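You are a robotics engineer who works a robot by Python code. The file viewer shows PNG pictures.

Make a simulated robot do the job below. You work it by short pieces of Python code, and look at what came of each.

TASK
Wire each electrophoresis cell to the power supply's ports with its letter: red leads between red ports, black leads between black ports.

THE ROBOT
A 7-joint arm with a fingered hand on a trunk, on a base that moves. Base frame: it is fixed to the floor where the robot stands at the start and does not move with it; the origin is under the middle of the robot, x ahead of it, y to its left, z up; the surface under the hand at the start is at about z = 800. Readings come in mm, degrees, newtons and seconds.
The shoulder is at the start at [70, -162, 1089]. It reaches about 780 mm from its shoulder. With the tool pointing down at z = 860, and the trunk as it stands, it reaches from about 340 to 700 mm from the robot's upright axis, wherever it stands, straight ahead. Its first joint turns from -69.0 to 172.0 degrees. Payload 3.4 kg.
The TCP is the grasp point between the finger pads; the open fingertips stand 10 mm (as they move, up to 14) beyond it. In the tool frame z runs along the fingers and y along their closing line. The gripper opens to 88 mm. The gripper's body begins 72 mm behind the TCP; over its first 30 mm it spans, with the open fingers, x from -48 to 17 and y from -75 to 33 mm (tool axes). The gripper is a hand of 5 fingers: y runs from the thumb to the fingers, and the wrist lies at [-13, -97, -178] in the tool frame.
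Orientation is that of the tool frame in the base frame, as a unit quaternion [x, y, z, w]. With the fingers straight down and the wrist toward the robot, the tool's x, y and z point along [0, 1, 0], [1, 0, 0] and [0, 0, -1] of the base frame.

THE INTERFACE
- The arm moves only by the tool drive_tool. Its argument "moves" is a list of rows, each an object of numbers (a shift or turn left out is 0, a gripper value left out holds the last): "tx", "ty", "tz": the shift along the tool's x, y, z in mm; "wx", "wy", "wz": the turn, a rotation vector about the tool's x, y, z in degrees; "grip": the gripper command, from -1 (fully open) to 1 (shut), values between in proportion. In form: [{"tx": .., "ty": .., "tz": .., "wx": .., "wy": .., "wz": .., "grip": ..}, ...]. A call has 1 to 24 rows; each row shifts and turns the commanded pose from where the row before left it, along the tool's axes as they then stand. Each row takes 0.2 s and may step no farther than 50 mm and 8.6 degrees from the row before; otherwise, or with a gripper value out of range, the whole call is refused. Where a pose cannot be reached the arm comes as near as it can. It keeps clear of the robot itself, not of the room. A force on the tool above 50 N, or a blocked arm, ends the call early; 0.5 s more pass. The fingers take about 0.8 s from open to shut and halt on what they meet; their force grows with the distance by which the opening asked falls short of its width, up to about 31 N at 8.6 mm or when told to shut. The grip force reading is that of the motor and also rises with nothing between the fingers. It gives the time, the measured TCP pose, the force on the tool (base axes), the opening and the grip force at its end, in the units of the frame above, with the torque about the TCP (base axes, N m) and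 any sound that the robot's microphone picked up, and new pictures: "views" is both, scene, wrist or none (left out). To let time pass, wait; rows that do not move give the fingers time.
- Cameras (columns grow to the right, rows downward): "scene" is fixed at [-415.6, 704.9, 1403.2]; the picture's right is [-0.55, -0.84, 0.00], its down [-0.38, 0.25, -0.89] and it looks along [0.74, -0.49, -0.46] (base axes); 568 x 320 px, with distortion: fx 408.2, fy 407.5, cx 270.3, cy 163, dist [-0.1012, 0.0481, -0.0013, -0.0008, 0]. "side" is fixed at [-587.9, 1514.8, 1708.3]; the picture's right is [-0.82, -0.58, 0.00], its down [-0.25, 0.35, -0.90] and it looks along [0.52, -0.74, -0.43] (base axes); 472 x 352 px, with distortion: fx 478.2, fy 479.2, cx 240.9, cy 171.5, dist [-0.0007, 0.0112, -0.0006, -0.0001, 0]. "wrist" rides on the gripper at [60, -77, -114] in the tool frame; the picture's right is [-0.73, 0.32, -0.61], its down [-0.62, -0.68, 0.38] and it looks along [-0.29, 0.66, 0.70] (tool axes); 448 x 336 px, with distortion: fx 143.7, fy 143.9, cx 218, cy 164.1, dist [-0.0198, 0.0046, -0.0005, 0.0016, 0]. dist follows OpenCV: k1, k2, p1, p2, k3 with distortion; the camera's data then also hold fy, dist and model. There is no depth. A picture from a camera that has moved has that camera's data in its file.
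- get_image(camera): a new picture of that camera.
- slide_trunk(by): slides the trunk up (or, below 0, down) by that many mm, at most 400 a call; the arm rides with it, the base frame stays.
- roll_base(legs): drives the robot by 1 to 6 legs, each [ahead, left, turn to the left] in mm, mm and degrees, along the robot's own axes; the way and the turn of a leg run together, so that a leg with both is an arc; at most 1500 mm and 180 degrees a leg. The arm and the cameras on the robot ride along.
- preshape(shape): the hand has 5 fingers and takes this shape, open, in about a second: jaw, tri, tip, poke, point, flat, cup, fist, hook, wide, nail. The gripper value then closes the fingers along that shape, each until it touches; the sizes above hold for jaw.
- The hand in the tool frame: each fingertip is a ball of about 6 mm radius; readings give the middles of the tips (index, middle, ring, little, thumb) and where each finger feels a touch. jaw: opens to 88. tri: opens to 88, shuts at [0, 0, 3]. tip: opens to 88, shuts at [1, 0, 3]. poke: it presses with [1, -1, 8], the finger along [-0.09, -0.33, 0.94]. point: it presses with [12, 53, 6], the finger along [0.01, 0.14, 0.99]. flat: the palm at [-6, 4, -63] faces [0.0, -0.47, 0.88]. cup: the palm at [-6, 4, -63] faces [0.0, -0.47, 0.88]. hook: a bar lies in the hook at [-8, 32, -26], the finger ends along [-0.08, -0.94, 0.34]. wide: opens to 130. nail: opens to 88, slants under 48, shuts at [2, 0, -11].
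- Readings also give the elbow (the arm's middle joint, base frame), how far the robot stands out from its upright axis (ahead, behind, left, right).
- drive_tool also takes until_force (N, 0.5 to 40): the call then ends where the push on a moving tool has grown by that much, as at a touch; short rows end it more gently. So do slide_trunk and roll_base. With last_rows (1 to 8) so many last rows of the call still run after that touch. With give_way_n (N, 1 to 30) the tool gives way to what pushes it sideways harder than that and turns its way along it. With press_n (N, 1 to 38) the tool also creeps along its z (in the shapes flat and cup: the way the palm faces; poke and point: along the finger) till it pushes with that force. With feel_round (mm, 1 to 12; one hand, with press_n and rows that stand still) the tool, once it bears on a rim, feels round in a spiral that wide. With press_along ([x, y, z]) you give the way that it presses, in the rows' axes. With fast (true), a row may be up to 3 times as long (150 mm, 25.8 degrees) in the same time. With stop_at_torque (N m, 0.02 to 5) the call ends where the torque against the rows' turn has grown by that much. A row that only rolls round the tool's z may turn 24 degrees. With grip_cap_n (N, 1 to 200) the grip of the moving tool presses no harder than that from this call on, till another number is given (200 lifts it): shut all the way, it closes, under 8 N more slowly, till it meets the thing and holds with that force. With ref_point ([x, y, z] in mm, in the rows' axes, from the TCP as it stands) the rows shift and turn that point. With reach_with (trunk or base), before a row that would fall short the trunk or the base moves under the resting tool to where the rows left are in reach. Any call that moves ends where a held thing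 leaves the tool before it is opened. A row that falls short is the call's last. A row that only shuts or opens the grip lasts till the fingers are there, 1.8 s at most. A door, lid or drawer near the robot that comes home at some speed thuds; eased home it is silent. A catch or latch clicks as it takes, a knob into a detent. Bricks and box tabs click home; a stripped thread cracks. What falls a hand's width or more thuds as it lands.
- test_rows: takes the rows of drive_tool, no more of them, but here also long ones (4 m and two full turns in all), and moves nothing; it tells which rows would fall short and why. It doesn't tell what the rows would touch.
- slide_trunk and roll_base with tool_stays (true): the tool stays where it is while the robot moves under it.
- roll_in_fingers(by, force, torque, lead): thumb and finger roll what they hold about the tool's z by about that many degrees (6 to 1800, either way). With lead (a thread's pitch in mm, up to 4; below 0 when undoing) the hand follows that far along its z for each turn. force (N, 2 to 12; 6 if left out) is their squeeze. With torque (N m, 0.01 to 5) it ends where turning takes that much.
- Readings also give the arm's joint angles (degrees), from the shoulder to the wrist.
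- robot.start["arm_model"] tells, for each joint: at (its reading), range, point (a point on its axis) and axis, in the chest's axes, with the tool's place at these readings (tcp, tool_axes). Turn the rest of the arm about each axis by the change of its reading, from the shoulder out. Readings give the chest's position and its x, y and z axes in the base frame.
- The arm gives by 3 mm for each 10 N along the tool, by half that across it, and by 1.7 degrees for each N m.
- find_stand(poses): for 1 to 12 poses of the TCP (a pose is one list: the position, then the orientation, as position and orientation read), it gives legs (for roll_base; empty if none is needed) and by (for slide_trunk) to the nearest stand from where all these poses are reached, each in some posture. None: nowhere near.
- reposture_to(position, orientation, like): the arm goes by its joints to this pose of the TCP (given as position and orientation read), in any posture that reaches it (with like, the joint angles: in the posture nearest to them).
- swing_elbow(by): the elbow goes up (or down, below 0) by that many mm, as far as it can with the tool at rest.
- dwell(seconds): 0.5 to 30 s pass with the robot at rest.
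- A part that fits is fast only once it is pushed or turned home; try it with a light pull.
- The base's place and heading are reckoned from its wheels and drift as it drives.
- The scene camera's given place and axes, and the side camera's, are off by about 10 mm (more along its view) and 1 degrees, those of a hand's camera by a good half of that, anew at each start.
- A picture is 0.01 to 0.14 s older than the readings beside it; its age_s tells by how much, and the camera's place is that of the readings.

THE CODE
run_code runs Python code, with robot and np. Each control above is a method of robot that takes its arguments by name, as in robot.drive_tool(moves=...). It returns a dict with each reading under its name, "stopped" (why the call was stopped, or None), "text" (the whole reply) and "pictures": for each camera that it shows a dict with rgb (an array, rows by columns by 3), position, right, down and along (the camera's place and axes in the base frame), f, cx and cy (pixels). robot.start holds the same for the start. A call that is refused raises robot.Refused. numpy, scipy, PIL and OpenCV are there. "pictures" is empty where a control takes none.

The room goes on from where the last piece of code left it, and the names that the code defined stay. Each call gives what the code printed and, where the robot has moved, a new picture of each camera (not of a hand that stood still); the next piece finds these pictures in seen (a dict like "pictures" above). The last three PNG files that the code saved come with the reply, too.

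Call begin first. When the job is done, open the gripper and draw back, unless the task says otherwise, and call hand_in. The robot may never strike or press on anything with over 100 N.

Request:
begin()

```text
The code runs in /workdir/runs/start0.
clock: 0.0
position: [440.6, -121.4, 1077.5]
orientation: [0.708, 0.707, 0.001, -0.001]
force: [-0.2, -0.6, 0.3]
wrist_torque: [0.02, 0.01, -0.01]
width: 87.7
gripper_force: 0.0
shape: jaw
fingertips: [[6.0, 48.8, 2.4], [-9.2, 50.4, 3.2], [-23.3, 49.9, -0.5], [-35.4, 48.1, -15.8], [-0.1, -49.4, 0.4]]
joint angles: [131.6, 48.4, -102.5, 123.9, 87.5, -80.8, 75.3]
elbow: [242.3, -376.7, 1234.1]
trunk travel left (down, up): [-575.0, 365.0]
robot x, y, heading: [2.1, -1.0, 0.2]
stands out: [504.0, 261.0, 261.0, 442.0]
chest position: [-0.2, -2.7, 1089.7]
chest axes: [[1.0, 0.0, -0.0005], [0.0, 1.0, 0.0016], [0.0005, -0.0016, 1.0]]
at 0 s; pictures: scene, wrist, side
```

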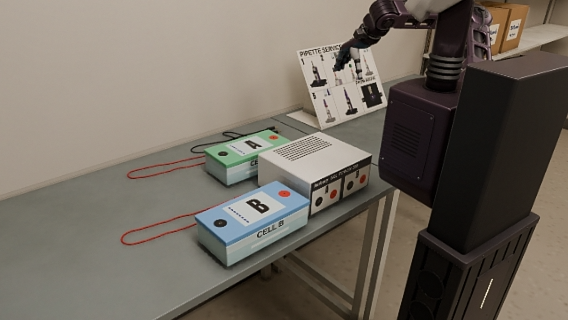

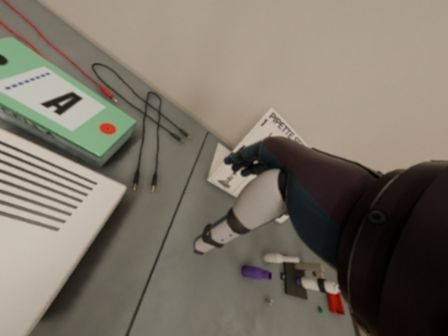

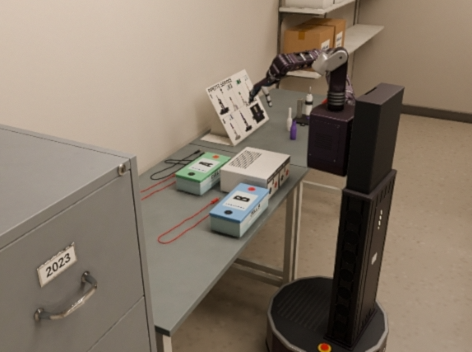

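```python
import numpy as np, cv2
from PIL import Image
print(robot.start.keys())
print(robot.start['arm_model'])
for k,p in robot.start['pictures'].items():
    print(k,{a:b for a,b in p.items() if a!='rgb'})
def up(p,name,box=None,s=3):
    im=p['rgb']
    if box: im=im[box[1]:box[3],box[0]:box[2]]
    im=cv2.resize(im,None,fx=s,fy=s,interpolation=cv2.INTER_CUBIC)
    Image.fromarray(im).save(name)
P=robot.start['pictures']
up(P['scene'],'a.png',(100,90,400,290),4)
up(P['wrist'],'b.png',None,3)
up(P['side'],'c.png',(120,70,360,280),4)
```

```text
dict_keys(['stopped', 'text', 'clock', 'position', 'orientation', 'force', 'wrist_torque', 'width', 'gripper_force', 'shape', 'fingertips', 'joint angles', 'elbow', 'trunk travel left (down, up)', 'robot x, y, heading', 'stands out', 'chest position', 'chest axes', 'pictures', 'arm_model'])
{'at': [131.64, 48.38, -102.54, 123.87, 87.49, -80.81, 75.34], 'range': [[-66.0, 170.0], [-23.0, 147.0], [-147.0, 147.0], [2.0, 144.0], [-164.0, 164.0], [-81.0, 81.0], [-172.0, 172.0]], 'point': [[69.4, -93.3, 0.2], [69.4, -159.9, 0.3], [115.4, -229.1, 41.3], [242.4, -372.1, 146.3], [289.8, -299.7, 163.6], [342.4, -130.2, 167.2], [375.5, -130.3, 123.3]], 'axis': [[0.0, -1.0, 0.0016], [0.6648, -0.0012, -0.747], [0.4961, -0.7468, 0.4428], [-0.5277, 0.1456, 0.8368], [0.296, 0.955, 0.0205], [0.7723, -0.2519, 0.5832], [0.6022, -0.0022, -0.7984]], 'slides': [False, False, False, False, False, False, False], 'tcp': [439.3, -118.1, -10.6], 'tool_axes': [[0.0004, 1.0, -0.0025], [1.0, -0.0004, 0.0004], [0.0004, -0.0025, -1.0]]}
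scene {'position': array([-415.6,  704.9, 1403.2]), 'right': array([-0.5459, -0.8379,  0.    ]), 'down': array([-0.3841,  0.2503, -0.8887]), 'along': array([ 0.7446, -0.4851, -0.4585]), 'f': 408.2, 'cx': 270.3, 'cy': 163.0, 'fy': 407.5, 'dist': array([-0.1012,  0.0481, -0.0013, -0.0008,  0.    ]), 'model': 'radial', 'age_s': 0.039}
wrist {'position': array([ 363.4,  -60.5, 1190.4]), 'right': array([ 0.3236, -0.7264,  0.6064]), 'down': array([-0.6811, -0.6237, -0.3835]), 'along': array([ 0.6567, -0.2889, -0.6966]), 'f': 143.7, 'cx': 218.0, 'cy': 164.1, 'fy': 143.9, 'dist': array([-0.0198,  0.0046, -0.0005,  0.0016,  0.    ]), 'model': 'radial', 'age_s': 0.048}
side {'position': array([-587.9, 1514.8, 1708.3]), 'right': array([-0.818 , -0.5752,  0.    ]), 'down': array([-0.2494,  0.3548, -0.9011]), 'along': array([ 0.5183, -0.7371, -0.4337]), 'f': 478.2, 'cx': 240.9, 'cy': 171.5, 'fy': 479.2, 'dist': array([-0.0007,  0.0112, -0.0006, -0.0001,  0.    ]), 'model': 'radial', 'age_s': 0.066}
at 0 s; pictures: a.png, b.png, c.png
```

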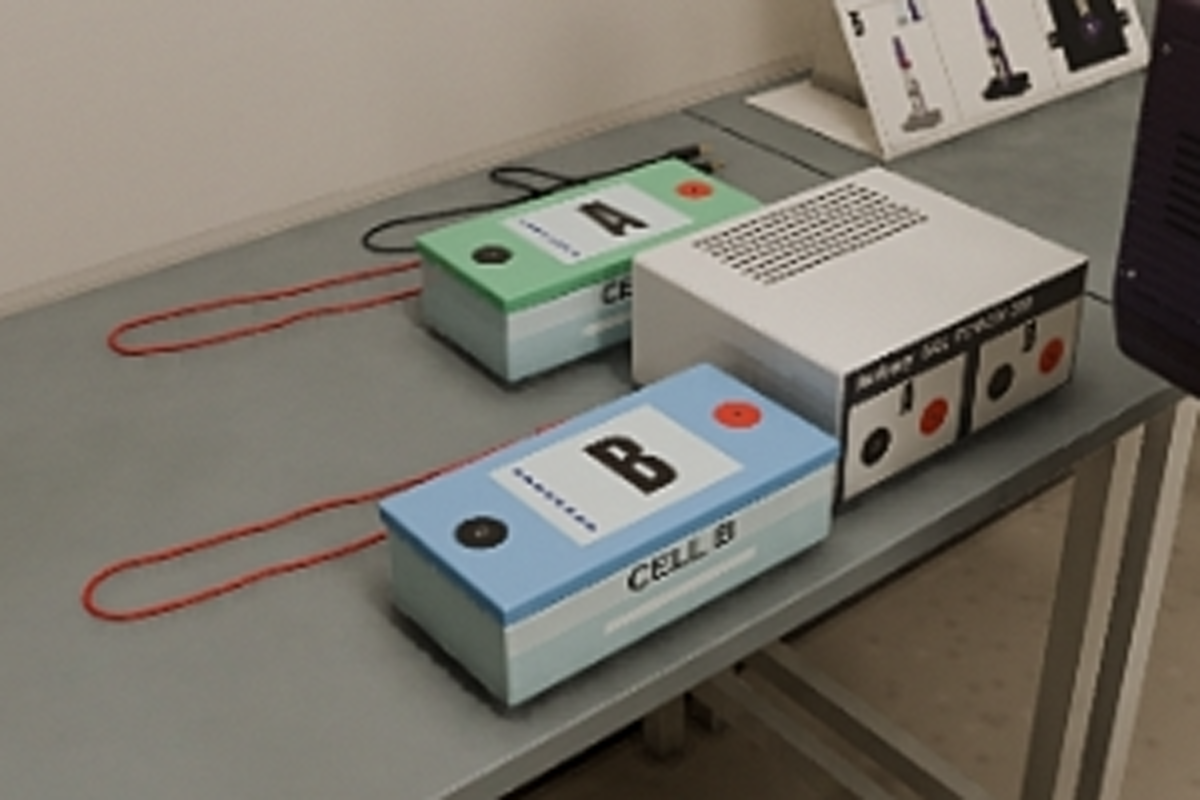

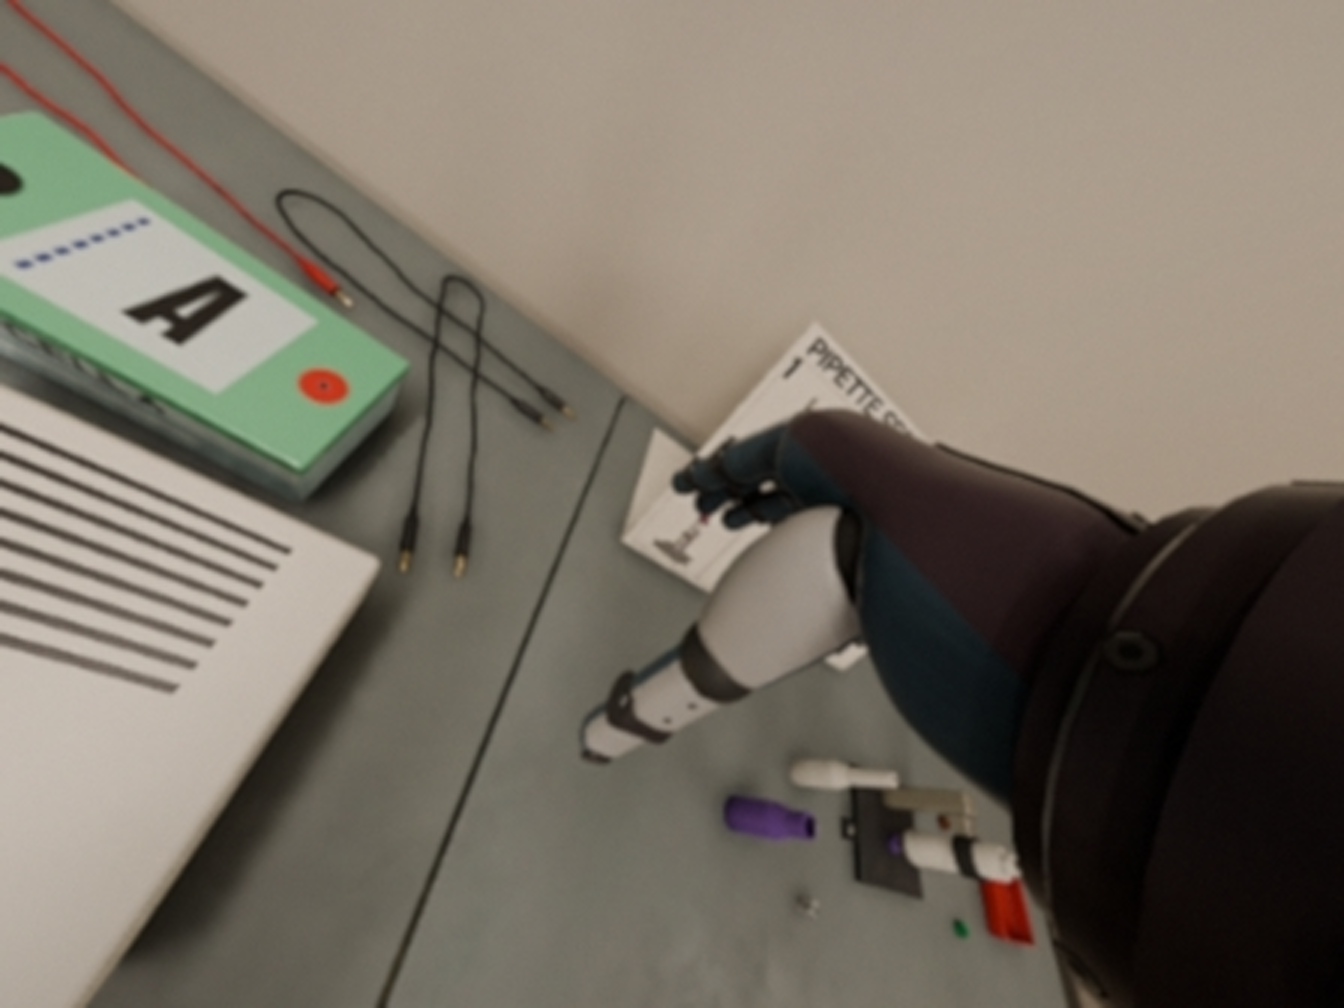

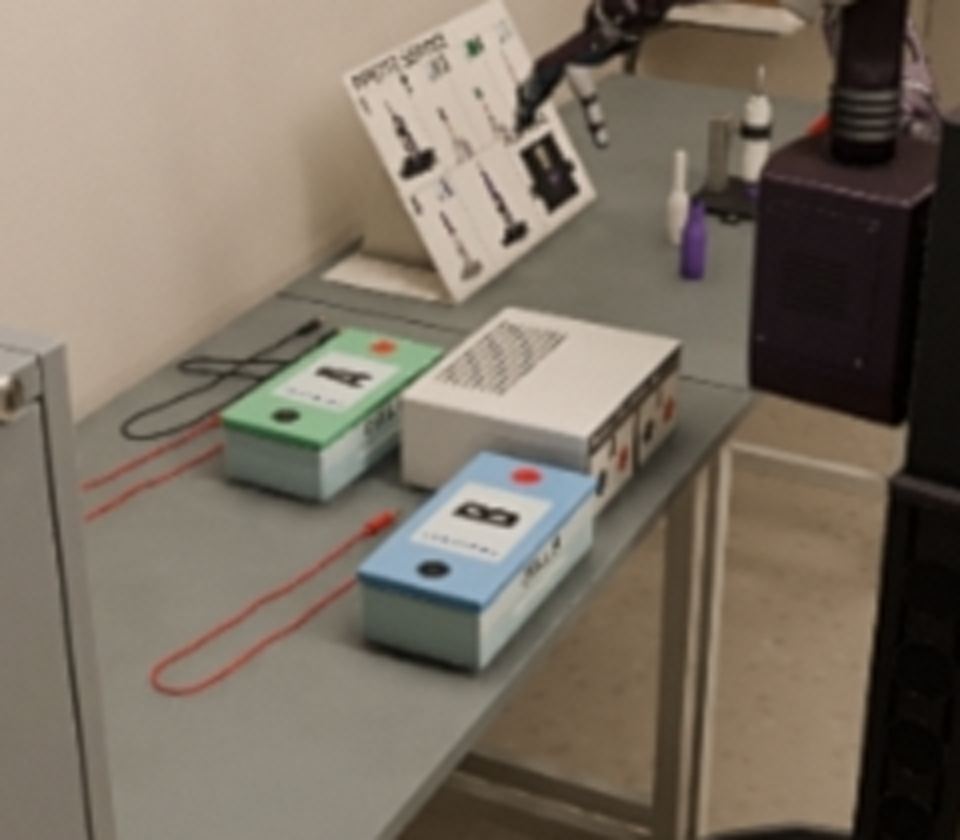

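```python
from scipy.spatial.transform import Rotation as Rot
np.set_printoptions(precision=1,suppress=True,linewidth=150)
def K(p): return np.array([[p['f'],0,p['cx']],[0,p['fy'],p['cy']],[0,0,1.]])
def Rc(p): return np.array([p['right'],p['down'],p['along']])
def ray(p,uv):
    n=cv2.undistortPointsIter(np.array([[uv]],float),K(p),np.array(p['dist'],float),None,None,(3,50,1e-9))[0,0]
    d=Rc(p).T@np.array([n[0],n[1],1.]); return np.array(p['position'],float),d/np.linalg.norm(d)
def onz(p,uv,z):
    o,d=ray(p,uv); return o+d*(z-o[2])/d[2]
def proj(p,X):
    X=np.atleast_2d(np.array(X,float)); c=(X-p['position'])@Rc(p).T
    return cv2.projectPoints(c,np.zeros(3),np.zeros(3),K(p),np.array(p['dist'],float))[0][:,0]
def tri(obs):
    A=np.zeros((3,3));b=np.zeros(3);rs=[]
    for p,uv in obs:
        o,d=ray(p,uv);M=np.eye(3)-np.outer(d,d);A+=M;b+=M@o;rs.append((o,M))
    X=np.linalg.solve(A,b)
    return X,np.array([np.linalg.norm(M@(X-o)) for o,M in rs])
S=lambda x,y:(100+(x+.5)/4-.5,90+(y+.5)/4-.5)
W=lambda x,y:((x+.5)/3-.5,(y+.5)/3-.5)
D=lambda x,y:(120+(x+.5)/4-.5,70+(y+.5)/4-.5)
sc,wr,sd=P['scene'],P['wrist'],P['side']
print('A red',tri([(sc,S(693,189)),(wr,W(323,386)),(sd,D(383,347))]))
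print('A blk',tri([(sc,S(490,255)),(wr,W(0,180)),(sd,D(286,415))]))
print('B red',tri([(sc,S(737,414)),(sd,D(526,476))]))
print('B blk',tri([(sc,S(480,532)),(sd,D(432,569))]))
print('PS corner',tri([(sc,S(877,167)),(wr,W(380,563)),(sd,D(510,309))]))
print('PS corner',tri([(sc,S(1088,258)),(sd,D(682,340))]))
print('PS corner',tri([(sc,S(843,374)),(sd,D(586,435))]))
print('PS corner',tri([(sc,S(634,258)),(sd,D(402,396))]))
print('PS B red',tri([(sc,S(1050,355)),(sd,D(668,410))]))
print('PS B blk',tri([(sc,S(1000,381)),(sd,D(648,433))]))
print('PS A red',tri([(sc,S(933,416)),(sd,D(622,460))]))
print('PS A blk',tri([(sc,S(875,445)),(sd,D(600,484))]))
for n,uv in dict(b1=(405,560),b2=(460,565),b3=(545,425),b4=(567,410),r1=(345,298),wall=(622,398),wall2=(110,0)).items(): print(n,onz(wr,W(*uv),803))
for n,uv in dict(e1=(440,798),e2=(1170,395),loop=(85,600),loop2=(110,345),wall=(0,320),wall2=(810,75)).items(): print(n,onz(sc,S(*uv),800))
print(onz(sd,D(385,520),803))
```

```text
A red (array([542.2,  70.4, 893. ]), array([ 7.2, 18.4, 13.8]))
A blk (array([528.9, 248.4, 887.6]), array([ 9.5, 18.9, 10.2]))
B red (array([281.9, 211.1, 881.8]), array([2., 2.]))
B blk (array([247.9, 403.2, 887.7]), array([1.1, 1.1]))
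PS corner (array([454.5, -36.2, 922.8]), array([ 2.7, 13.7, 13.1]))
PS corner (array([ 298.1, -104.8,  899.4]), array([3.9, 3.9]))
PS corner (array([253.6, 152.6, 906.9]), array([3.4, 3.4]))
PS corner (array([448.4, 182. , 909.5]), array([0.4, 0.4]))
PS B red (array([290. , -67.9, 835.1]), array([3.8, 3.8]))
PS B blk (array([280.4, -10.5, 835.6]), array([2.8, 2.8]))
PS A red (array([266.3,  63.3, 839.6]), array([3., 3.]))
PS A blk (array([256.1, 121. , 841.8]), array([2.4, 2.4]))
b1 [489.2 -46.9 803. ]
b2 [511.1 -83.8 803. ]
b3 [697.4 -62.5 803. ]
b4 [738.1 -70.7 803. ]
r1 [657.9 151.6 803. ]
wall [ 823.8 -116.6  803. ]
wall2 [749.1 455.5 803. ]
e1 [162.4 475.2 800. ]
e2 [ 236.  -141.5  800. ]
loop [423.3 584.4 800. ]
loop2 [731.1 482.2 800. ]
wall [820.4 545.7 800. ]
wall2 [ 924.6 -334.2  800. ]
[428.8 238.2 803. ]
at 0 s; pictures: none, as the robot has not moved
```

```python
import time,pickle
last=robot.start
def upd(r):
    global last; last=r; return r
def pose(r=None):
    r=r or last
    return np.array(r['position'],float),Rot.from_quat(r['orientation']).as_matrix()
def rows_to(p0,R0,p1,R1,step=40,ang=7,grip=None,nmin=1):
    rv=Rot.from_matrix(R0.T@R1).as_rotvec()
    n=max(nmin,int(np.ceil(np.linalg.norm(p1-p0)/step)),int(np.ceil(np.degrees(np.linalg.norm(rv))/ang)))
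    rows=[];R=R0.copy()
    for i in range(n):
        t=R.T@((p1-p0)/n);w=np.degrees(rv/n)
        row=dict(tx=float(t[0]),ty=float(t[1]),tz=float(t[2]),wx=float(w[0]),wy=float(w[1]),wz=float(w[2]))
        if grip is not None: row['grip']=grip
        rows.append(row);R=R@Rot.from_rotvec(rv/n).as_matrix()
    return rows
def st(r=None):
    r=r or last
    print('pos',np.array(r['position']),'F',np.array(r['force']),'w',r['width'],'gf',r['gripper_force'],'J',np.array(r['joint angles']).round(0),'stop',r['stopped'])
def go(p1,R1=None,step=40,ang=7,grip=None,quiet=False,**kw):
    p0,R0=pose(); p1=np.array(p1,float)
    if R1 is None:R1=R0
    rows=rows_to(p0,R0,p1,R1,step,ang,grip)
    for i in range(0,len(rows),24):
        r=upd(robot.drive_tool(moves=rows[i:i+24],**kw))
        if r['stopped']: break
    p,R=pose()
    e=np.linalg.norm(p-p1);ea=np.degrees(Rot.from_matrix(R.T@R1).magnitude())
    if not quiet or r['stopped'] or e>3: st(); print('   err %.1f mm %.1f deg'%(e,ea))
    return r
def test(p1,R1=None):
    p0,R0=pose()
    if R1 is None:R1=R0
    r=robot.test_rows(moves=rows_to(p0,R0,np.array(p1,float),R1,150,25))
    return r['text']
def Rz(a): return Rot.from_euler('z',a,degrees=True).as_matrix()
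def Ry(a): return Rot.from_euler('y',a,degrees=True).as_matrix()
def Rx(a): return Rot.from_euler('x',a,degrees=True).as_matrix()
R0=np.array([[0,1,0],[1,0,0],[0,0,-1.]])
shots=[]
def snap(name=None,s=3):
    r=robot.get_image(camera='wrist')
    p=dict(r['pictures']['wrist']); p['tcp'],p['R']=pose(); p['base']=last['robot x, y, heading']
    shots.append(p)
    if name: up(p,name,None,s)
    return p
r=upd(robot.preshape(shape='nail'));print(r['text'])
r=robot.get_image(camera='wrist');print(r.keys(),r['text'])
print(test([440,100,1077],R0))
print(test([440,300,1077],Rz(30)@R0))
```

```text
clock: 0.9
position: [440.8, -121.1, 1077.2]
orientation: [0.708, 0.707, 0.001, -0.002]
force: [-0.6, 0.0, 0.4]
wrist_torque: [-0.03, -0.04, -0.01]
width: 88.0
gripper_force: 0.1
shape: nail
fingertips: [[0.1, 48.9, 1.3], [-7.3, -2.5, -36.7], [-21.2, -6.9, -42.9], [-31.1, -8.1, -46.5], [-0.1, -49.4, 0.4]]
joint angles: [131.6, 48.3, -102.5, 123.8, 87.5, -80.7, 75.4]
elbow: [242.3, -376.7, 1234.1]
trunk travel left (down, up): [-575.0, 365.0]
robot x, y, heading: [2.1, -1.0, 0.2]
stands out: [497.0, 261.0, 261.0, 442.0]
chest position: [-0.3, -2.7, 1089.7]
chest axes: [[1.0, 0.0, -0.0005], [0.0, 1.0, 0.0016], [0.0005, -0.0016, 1.0]]
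dict_keys(['stopped', 'text', 'taken', 'pictures']) taken
every row is in reach
fingertips at the last pose, as now bent (base frame): [[488.0, 101.0, 1075.0], [436.0, 93.0, 1113.0], [432.0, 80.0, 1119.0], [431.0, 70.0, 1124.0], [389.0, 100.0, 1075.0]]
would fall short: row 3 (row 3: the arm would meet the robot's body; short by 16.0 mm and 1.0 degrees; the last pose is in reach with the trunk moved by 50.0 mm; with reach_with the robot looks for a place from which the rows are in reach)
fingertips at the last pose, as now bent (base frame): [[481.0, 325.0, 1073.0], [440.0, 292.0, 1111.0], [443.0, 279.0, 1118.0], [447.0, 270.0, 1123.0], [395.0, 276.0, 1074.0]]
at 1 s; pictures: scene, wrist, side
```

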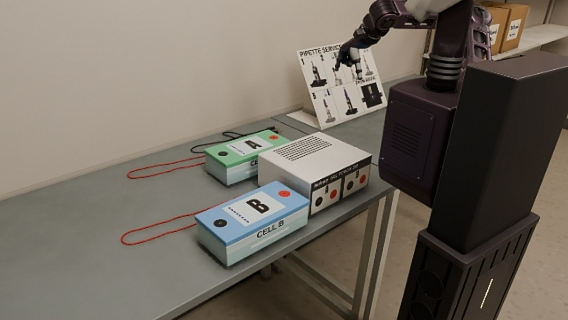

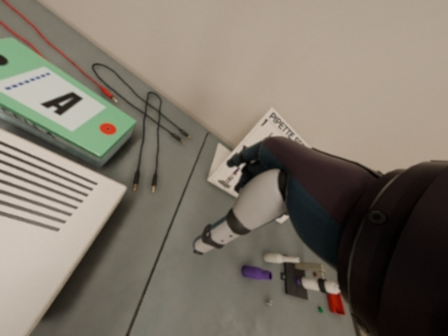

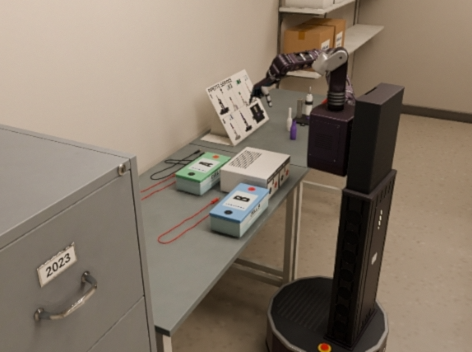

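```python
snap()
r=upd(robot.slide_trunk(by=150,tool_stays=True));st()
go([480,20,1050],R0);snap('a.png')
go([480,200,1050],R0);snap('b.png')
go([560,100,1020],Rz(20)@R0);snap('c.png')
print(last['text'])
```

```text
pos [ 440.2 -122.1 1076.1] F [-0.6 -0.4 -0.1] w 88.0 gf 0.0 J [ 114.   49. -114.  135.   59.  -73.   92.] stop None
pos [ 479.9   20.9 1050. ] F [0.4 0.9 0. ] w 88.0 gf 0.0 J [ 113.   16. -118.  115.   62.  -68.  108.] stop None
   err 0.9 mm 0.3 deg
pos [ 478.7  201.5 1049.3] F [-0.4  0.4  1. ] w 88.0 gf 0.0 J [ 101.  -13. -104.   81.   65.  -80.  100.] stop None
   err 2.1 mm 0.5 deg
pos [ 559.8   99.5 1020.5] F [-0.6  0.3  1.4] w 88.0 gf 0.0 J [  94.    9. -104.   85.   60.  -59.   69.] stop None
   err 0.7 mm 0.5 deg
clock: 8.6
position: [559.8, 99.5, 1020.5]
orientation: [0.571, 0.821, -0.001, 0.003]
force: [-0.6, 0.3, 1.4]
wrist_torque: [0.0, 0.0, -0.04]
width: 88.0
gripper_force: 0.0
shape: nail
fingertips: [[0.1, 48.9, 1.3], [-7.3, -2.9, -39.4], [-20.8, -6.3, -46.5], [-31.1, -7.2, -52.4], [-0.1, -49.4, 0.4]]
joint angles: [94.2, 9.1, -104.5, 85.3, 59.9, -58.6, 68.7]
elbow: [379.0, -182.8, 1255.6]
joints allow a turn about the tool's z of: [70.0, -90.0]
trunk travel left (down, up): [-725.0, 215.0]
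robot x, y, heading: [2.1, -1.0, 0.2]
stands out: [615.0, 261.0, 261.0, 261.0]
chest position: [1.0, 0.3, 1239.7]
chest axes: [[1.0, 0.0, -0.0009], [0.0, 1.0, 0.0003], [0.0009, -0.0003, 1.0]]
at 9 s; pictures: scene, wrist, side, a.png, b.png, c.png
```

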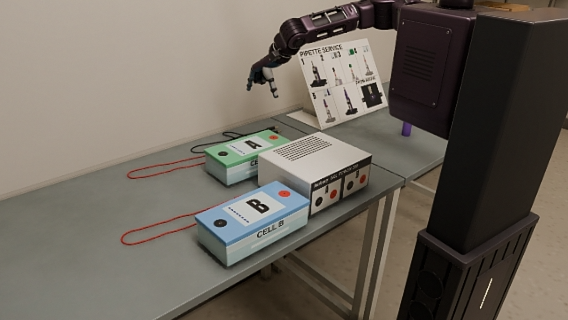

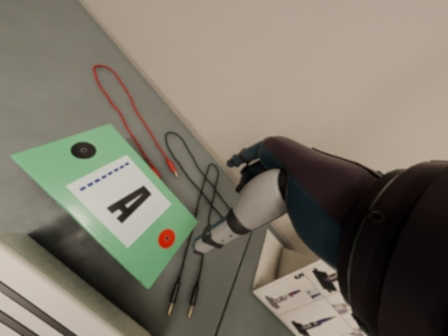

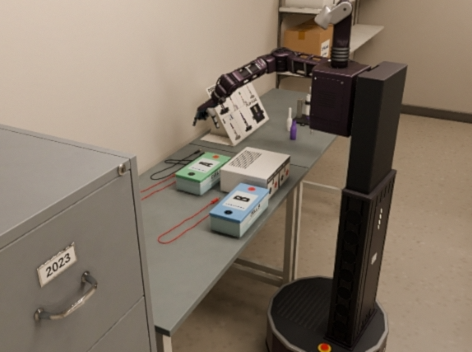

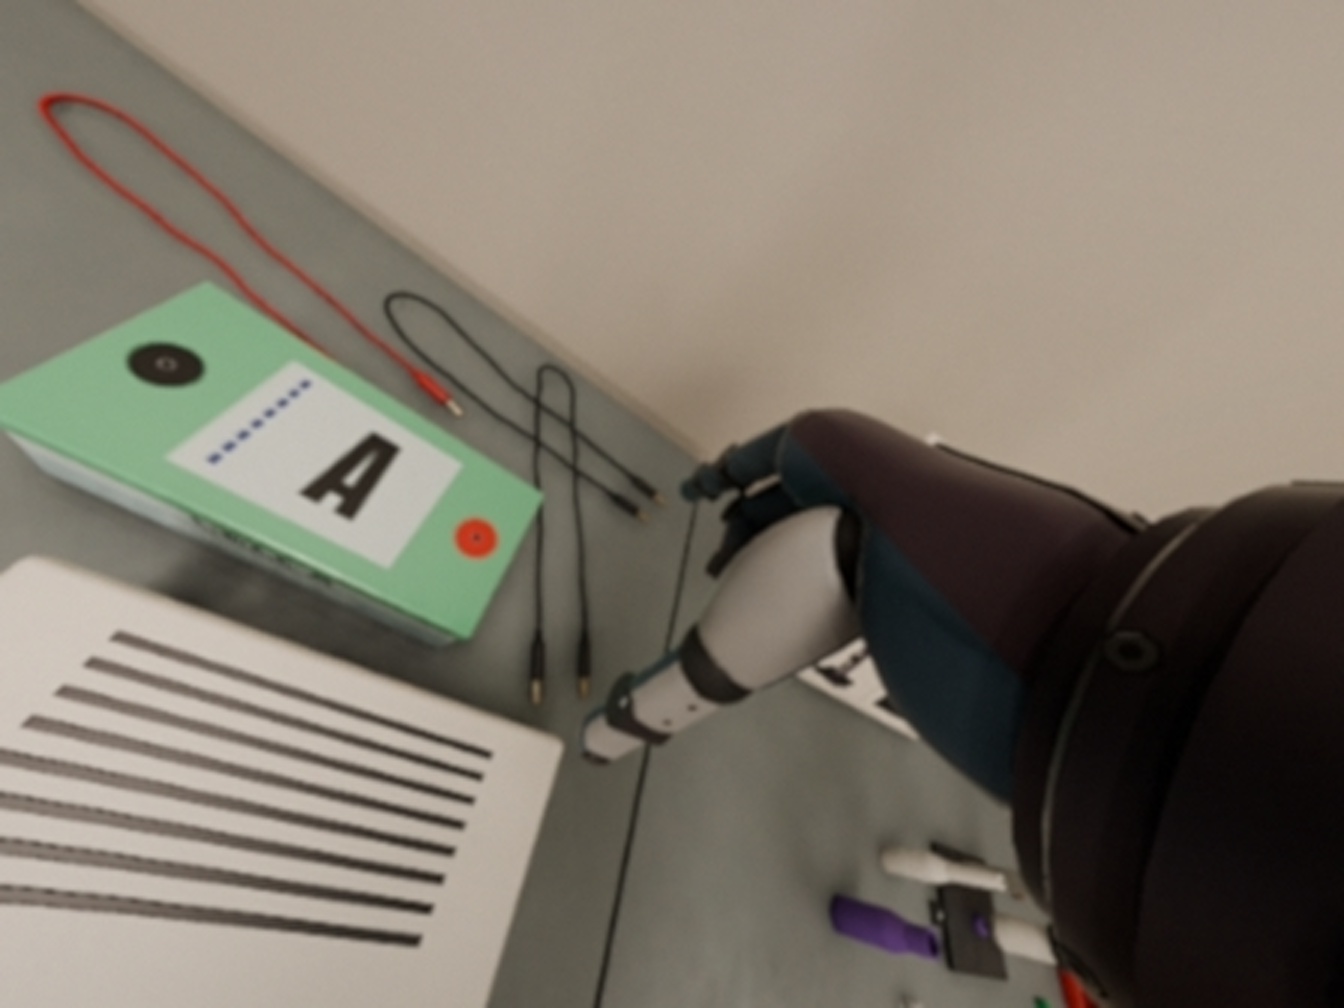

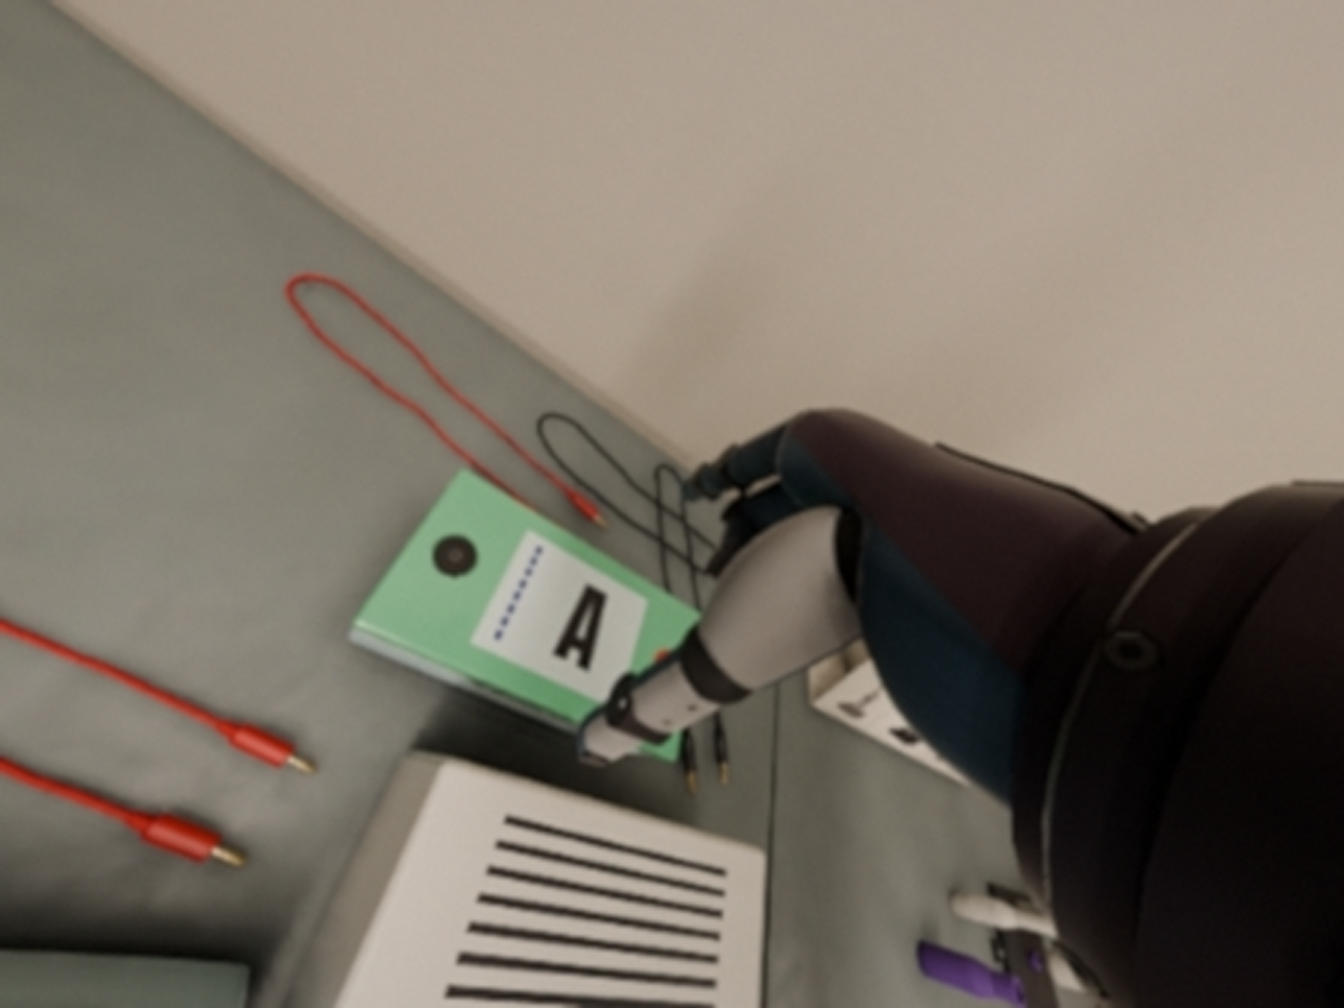

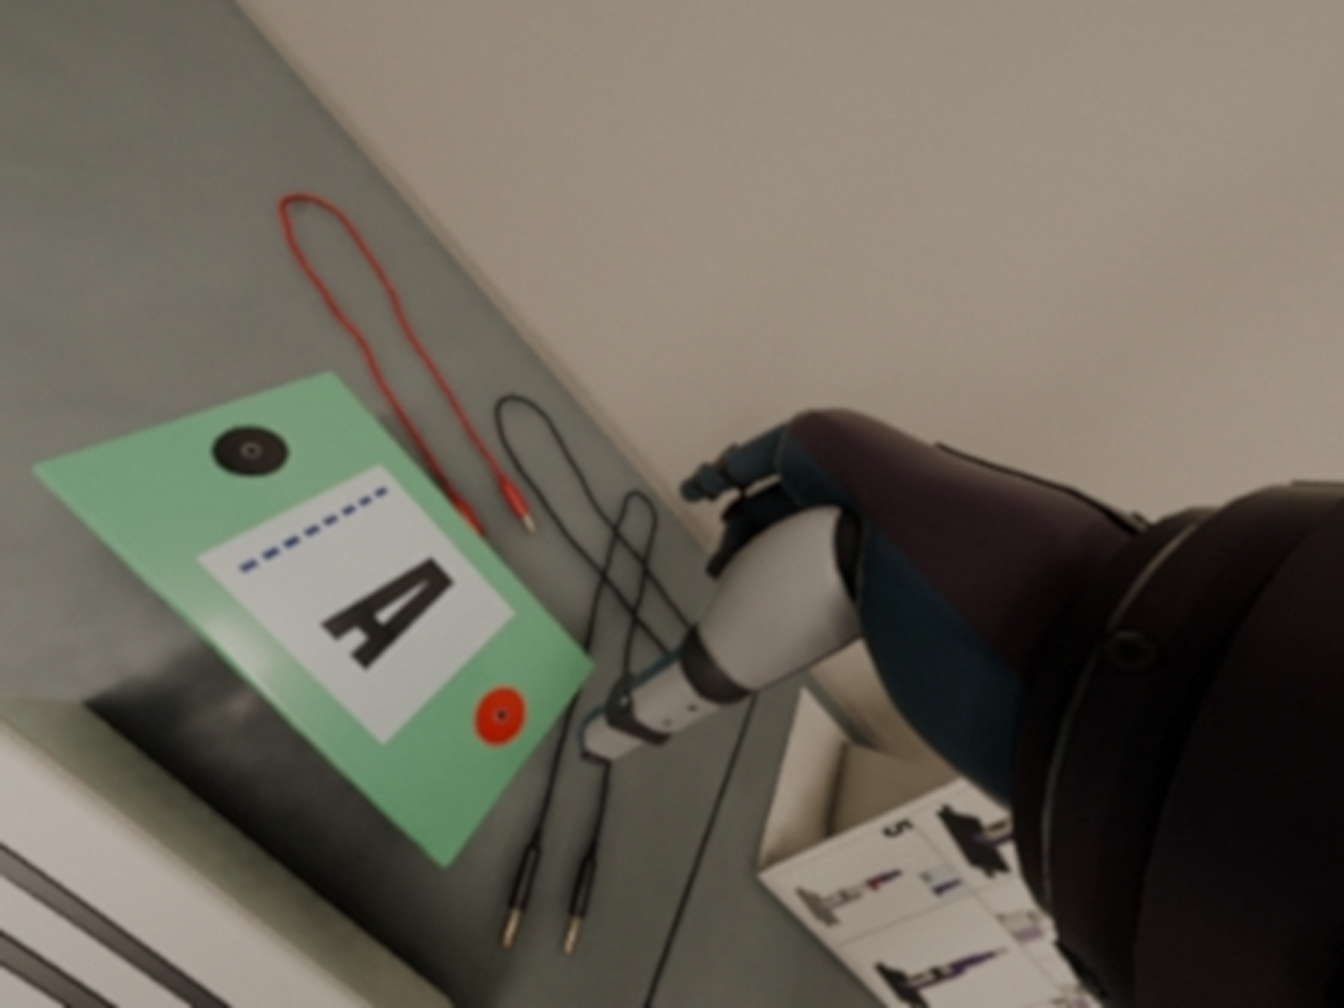

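```python
cands=[([640,100,1000],Rz(-30)@R0),([620,20,1000],Rz(-60)@R0),([560,120,1000],Rx(30)@R0),([600,160,1000],Rz(-20)@Ry(15)@R0),([520,150,990],Rz(50)@R0)]
for p,R in cands: print(test(p,R))
```

```text
every row is in reach
fingertips at the last pose, as now bent (base frame): [[683.0, 75.0, 998.0], [634.0, 94.0, 1039.0], [625.0, 84.0, 1046.0], [619.0, 76.0, 1052.0], [598.0, 125.0, 999.0]]
every row is in reach
fingertips at the last pose, as now bent (base frame): [[645.0, -23.0, 997.0], [612.0, 18.0, 1038.0], [599.0, 14.0, 1045.0], [590.0, 10.0, 1051.0], [596.0, 63.0, 999.0]]
every row is in reach
fingertips at the last pose, as now bent (base frame): [[610.0, 121.0, 998.0], [558.0, 93.0, 1030.0], [555.0, 78.0, 1029.0], [554.0, 67.0, 1029.0], [511.0, 120.0, 999.0]]
would fall short: row 2 (row 2: joint 2 at its end (1 is at the shoulder); short by 8.0 mm and 4.0 degrees; no clear posture reaches the last pose from here; it does with the base 100.0 mm ahead and 0.0 to the left; it does with the tool turned by [27.0, -10.0, -8.0] degrees about the base axes; with reach_with the robot looks for a place from which the rows are in reach)
fingertips at the last pose, as now bent (base frame): [[645.0, 144.0, 985.0], [605.0, 149.0, 1038.0], [600.0, 138.0, 1046.0], [597.0, 128.0, 1052.0], [556.0, 176.0, 1012.0]]
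every row is in reach
fingertips at the last pose, as now bent (base frame): [[553.0, 187.0, 988.0], [525.0, 142.0, 1029.0], [533.0, 132.0, 1036.0], [540.0, 124.0, 1042.0], [489.0, 112.0, 989.0]]
at 9 s; pictures: scene, wrist, side
```

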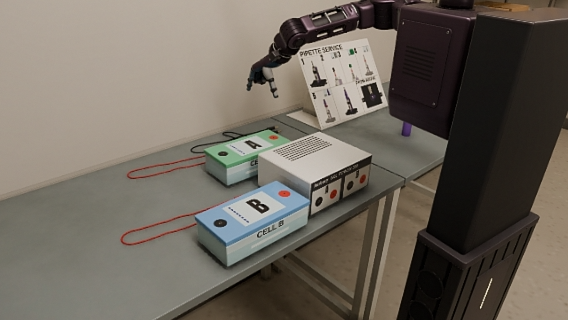

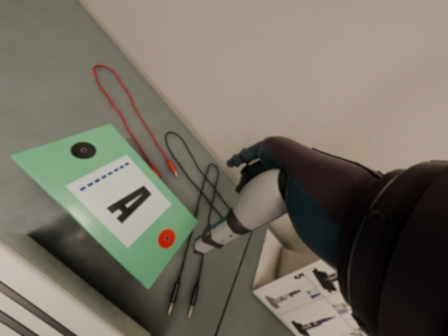

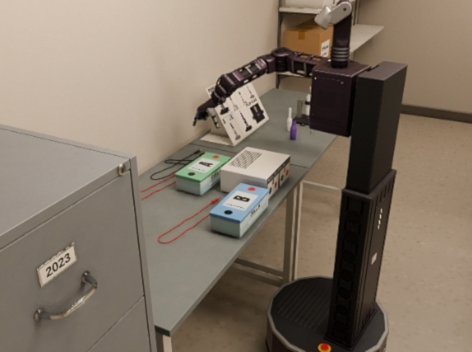

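```python
go([520,150,990],Rz(50)@R0);snap()
go([560,120,1000],Rx(30)@R0);snap()
go([640,100,1000],Rz(-30)@R0);snap()
go([640,20,1000],Rz(-60)@R0);snap()
go([560,40,960],Rz(10)@Rx(20)@R0);snap()
go([660,60,980],Rz(30)@R0);snap()
def sheet(ps,name,s=2,cols=3):
    ims=[cv2.resize(p['rgb'],None,fx=s,fy=s,interpolation=cv2.INTER_CUBIC) for p in ps]
    while len(ims)%cols: ims.append(np.zeros_like(ims[0]))
    Image.fromarray(np.vstack([np.hstack(ims[i:i+cols]) for i in range(0,len(ims),cols)])).save(name)
sheet(shots[4:7],'a.png',2,2);sheet(shots[7:10],'b.png',2,2)
```

```text
pos [521.2 151.3 988.3] F [-0.5  0.   0.3] w 88.0 gf 0.0 J [  90.    7. -104.   83.   68.  -44.   39.] stop None
   err 2.5 mm 0.3 deg
pos [ 560.4  118.6 1002. ] F [ 0.1 -0.7  0.2] w 88.0 gf 0.1 J [ 78.  17. -92.  91.  42. -53.  99.] stop None
   err 2.5 mm 0.2 deg
pos [ 640.2   99.6 1000.1] F [-0.7  0.2  0. ] w 88.0 gf 0.0 J [ 85. -20. -98.  26.  56. -76.  83.] stop None
   err 0.5 mm 0.4 deg
pos [639.2  25.2 999.4] F [ 0.  -0.1  0.5] w 88.0 gf 0.2 J [  86.  -23. -128.   11.   88.  -82.   97.] stop None
   err 5.3 mm 1.8 deg
pos [559.9  38.8 962.5] F [-0.4 -0.3  0.3] w 88.0 gf 0.0 J [  95.   22. -121.   93.   50.  -33.   98.] stop None
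   err 2.8 mm 0.3 deg
pos [660.5  59.7 978.2] F [-1.1 -0.6 -0.8] w 88.0 gf 0.1 J [  89.    2. -113.   47.   93.  -37.   20.] stop None
   err 1.9 mm 0.4 deg
at 20 s; pictures: scene, wrist, side, a.png, b.png
```

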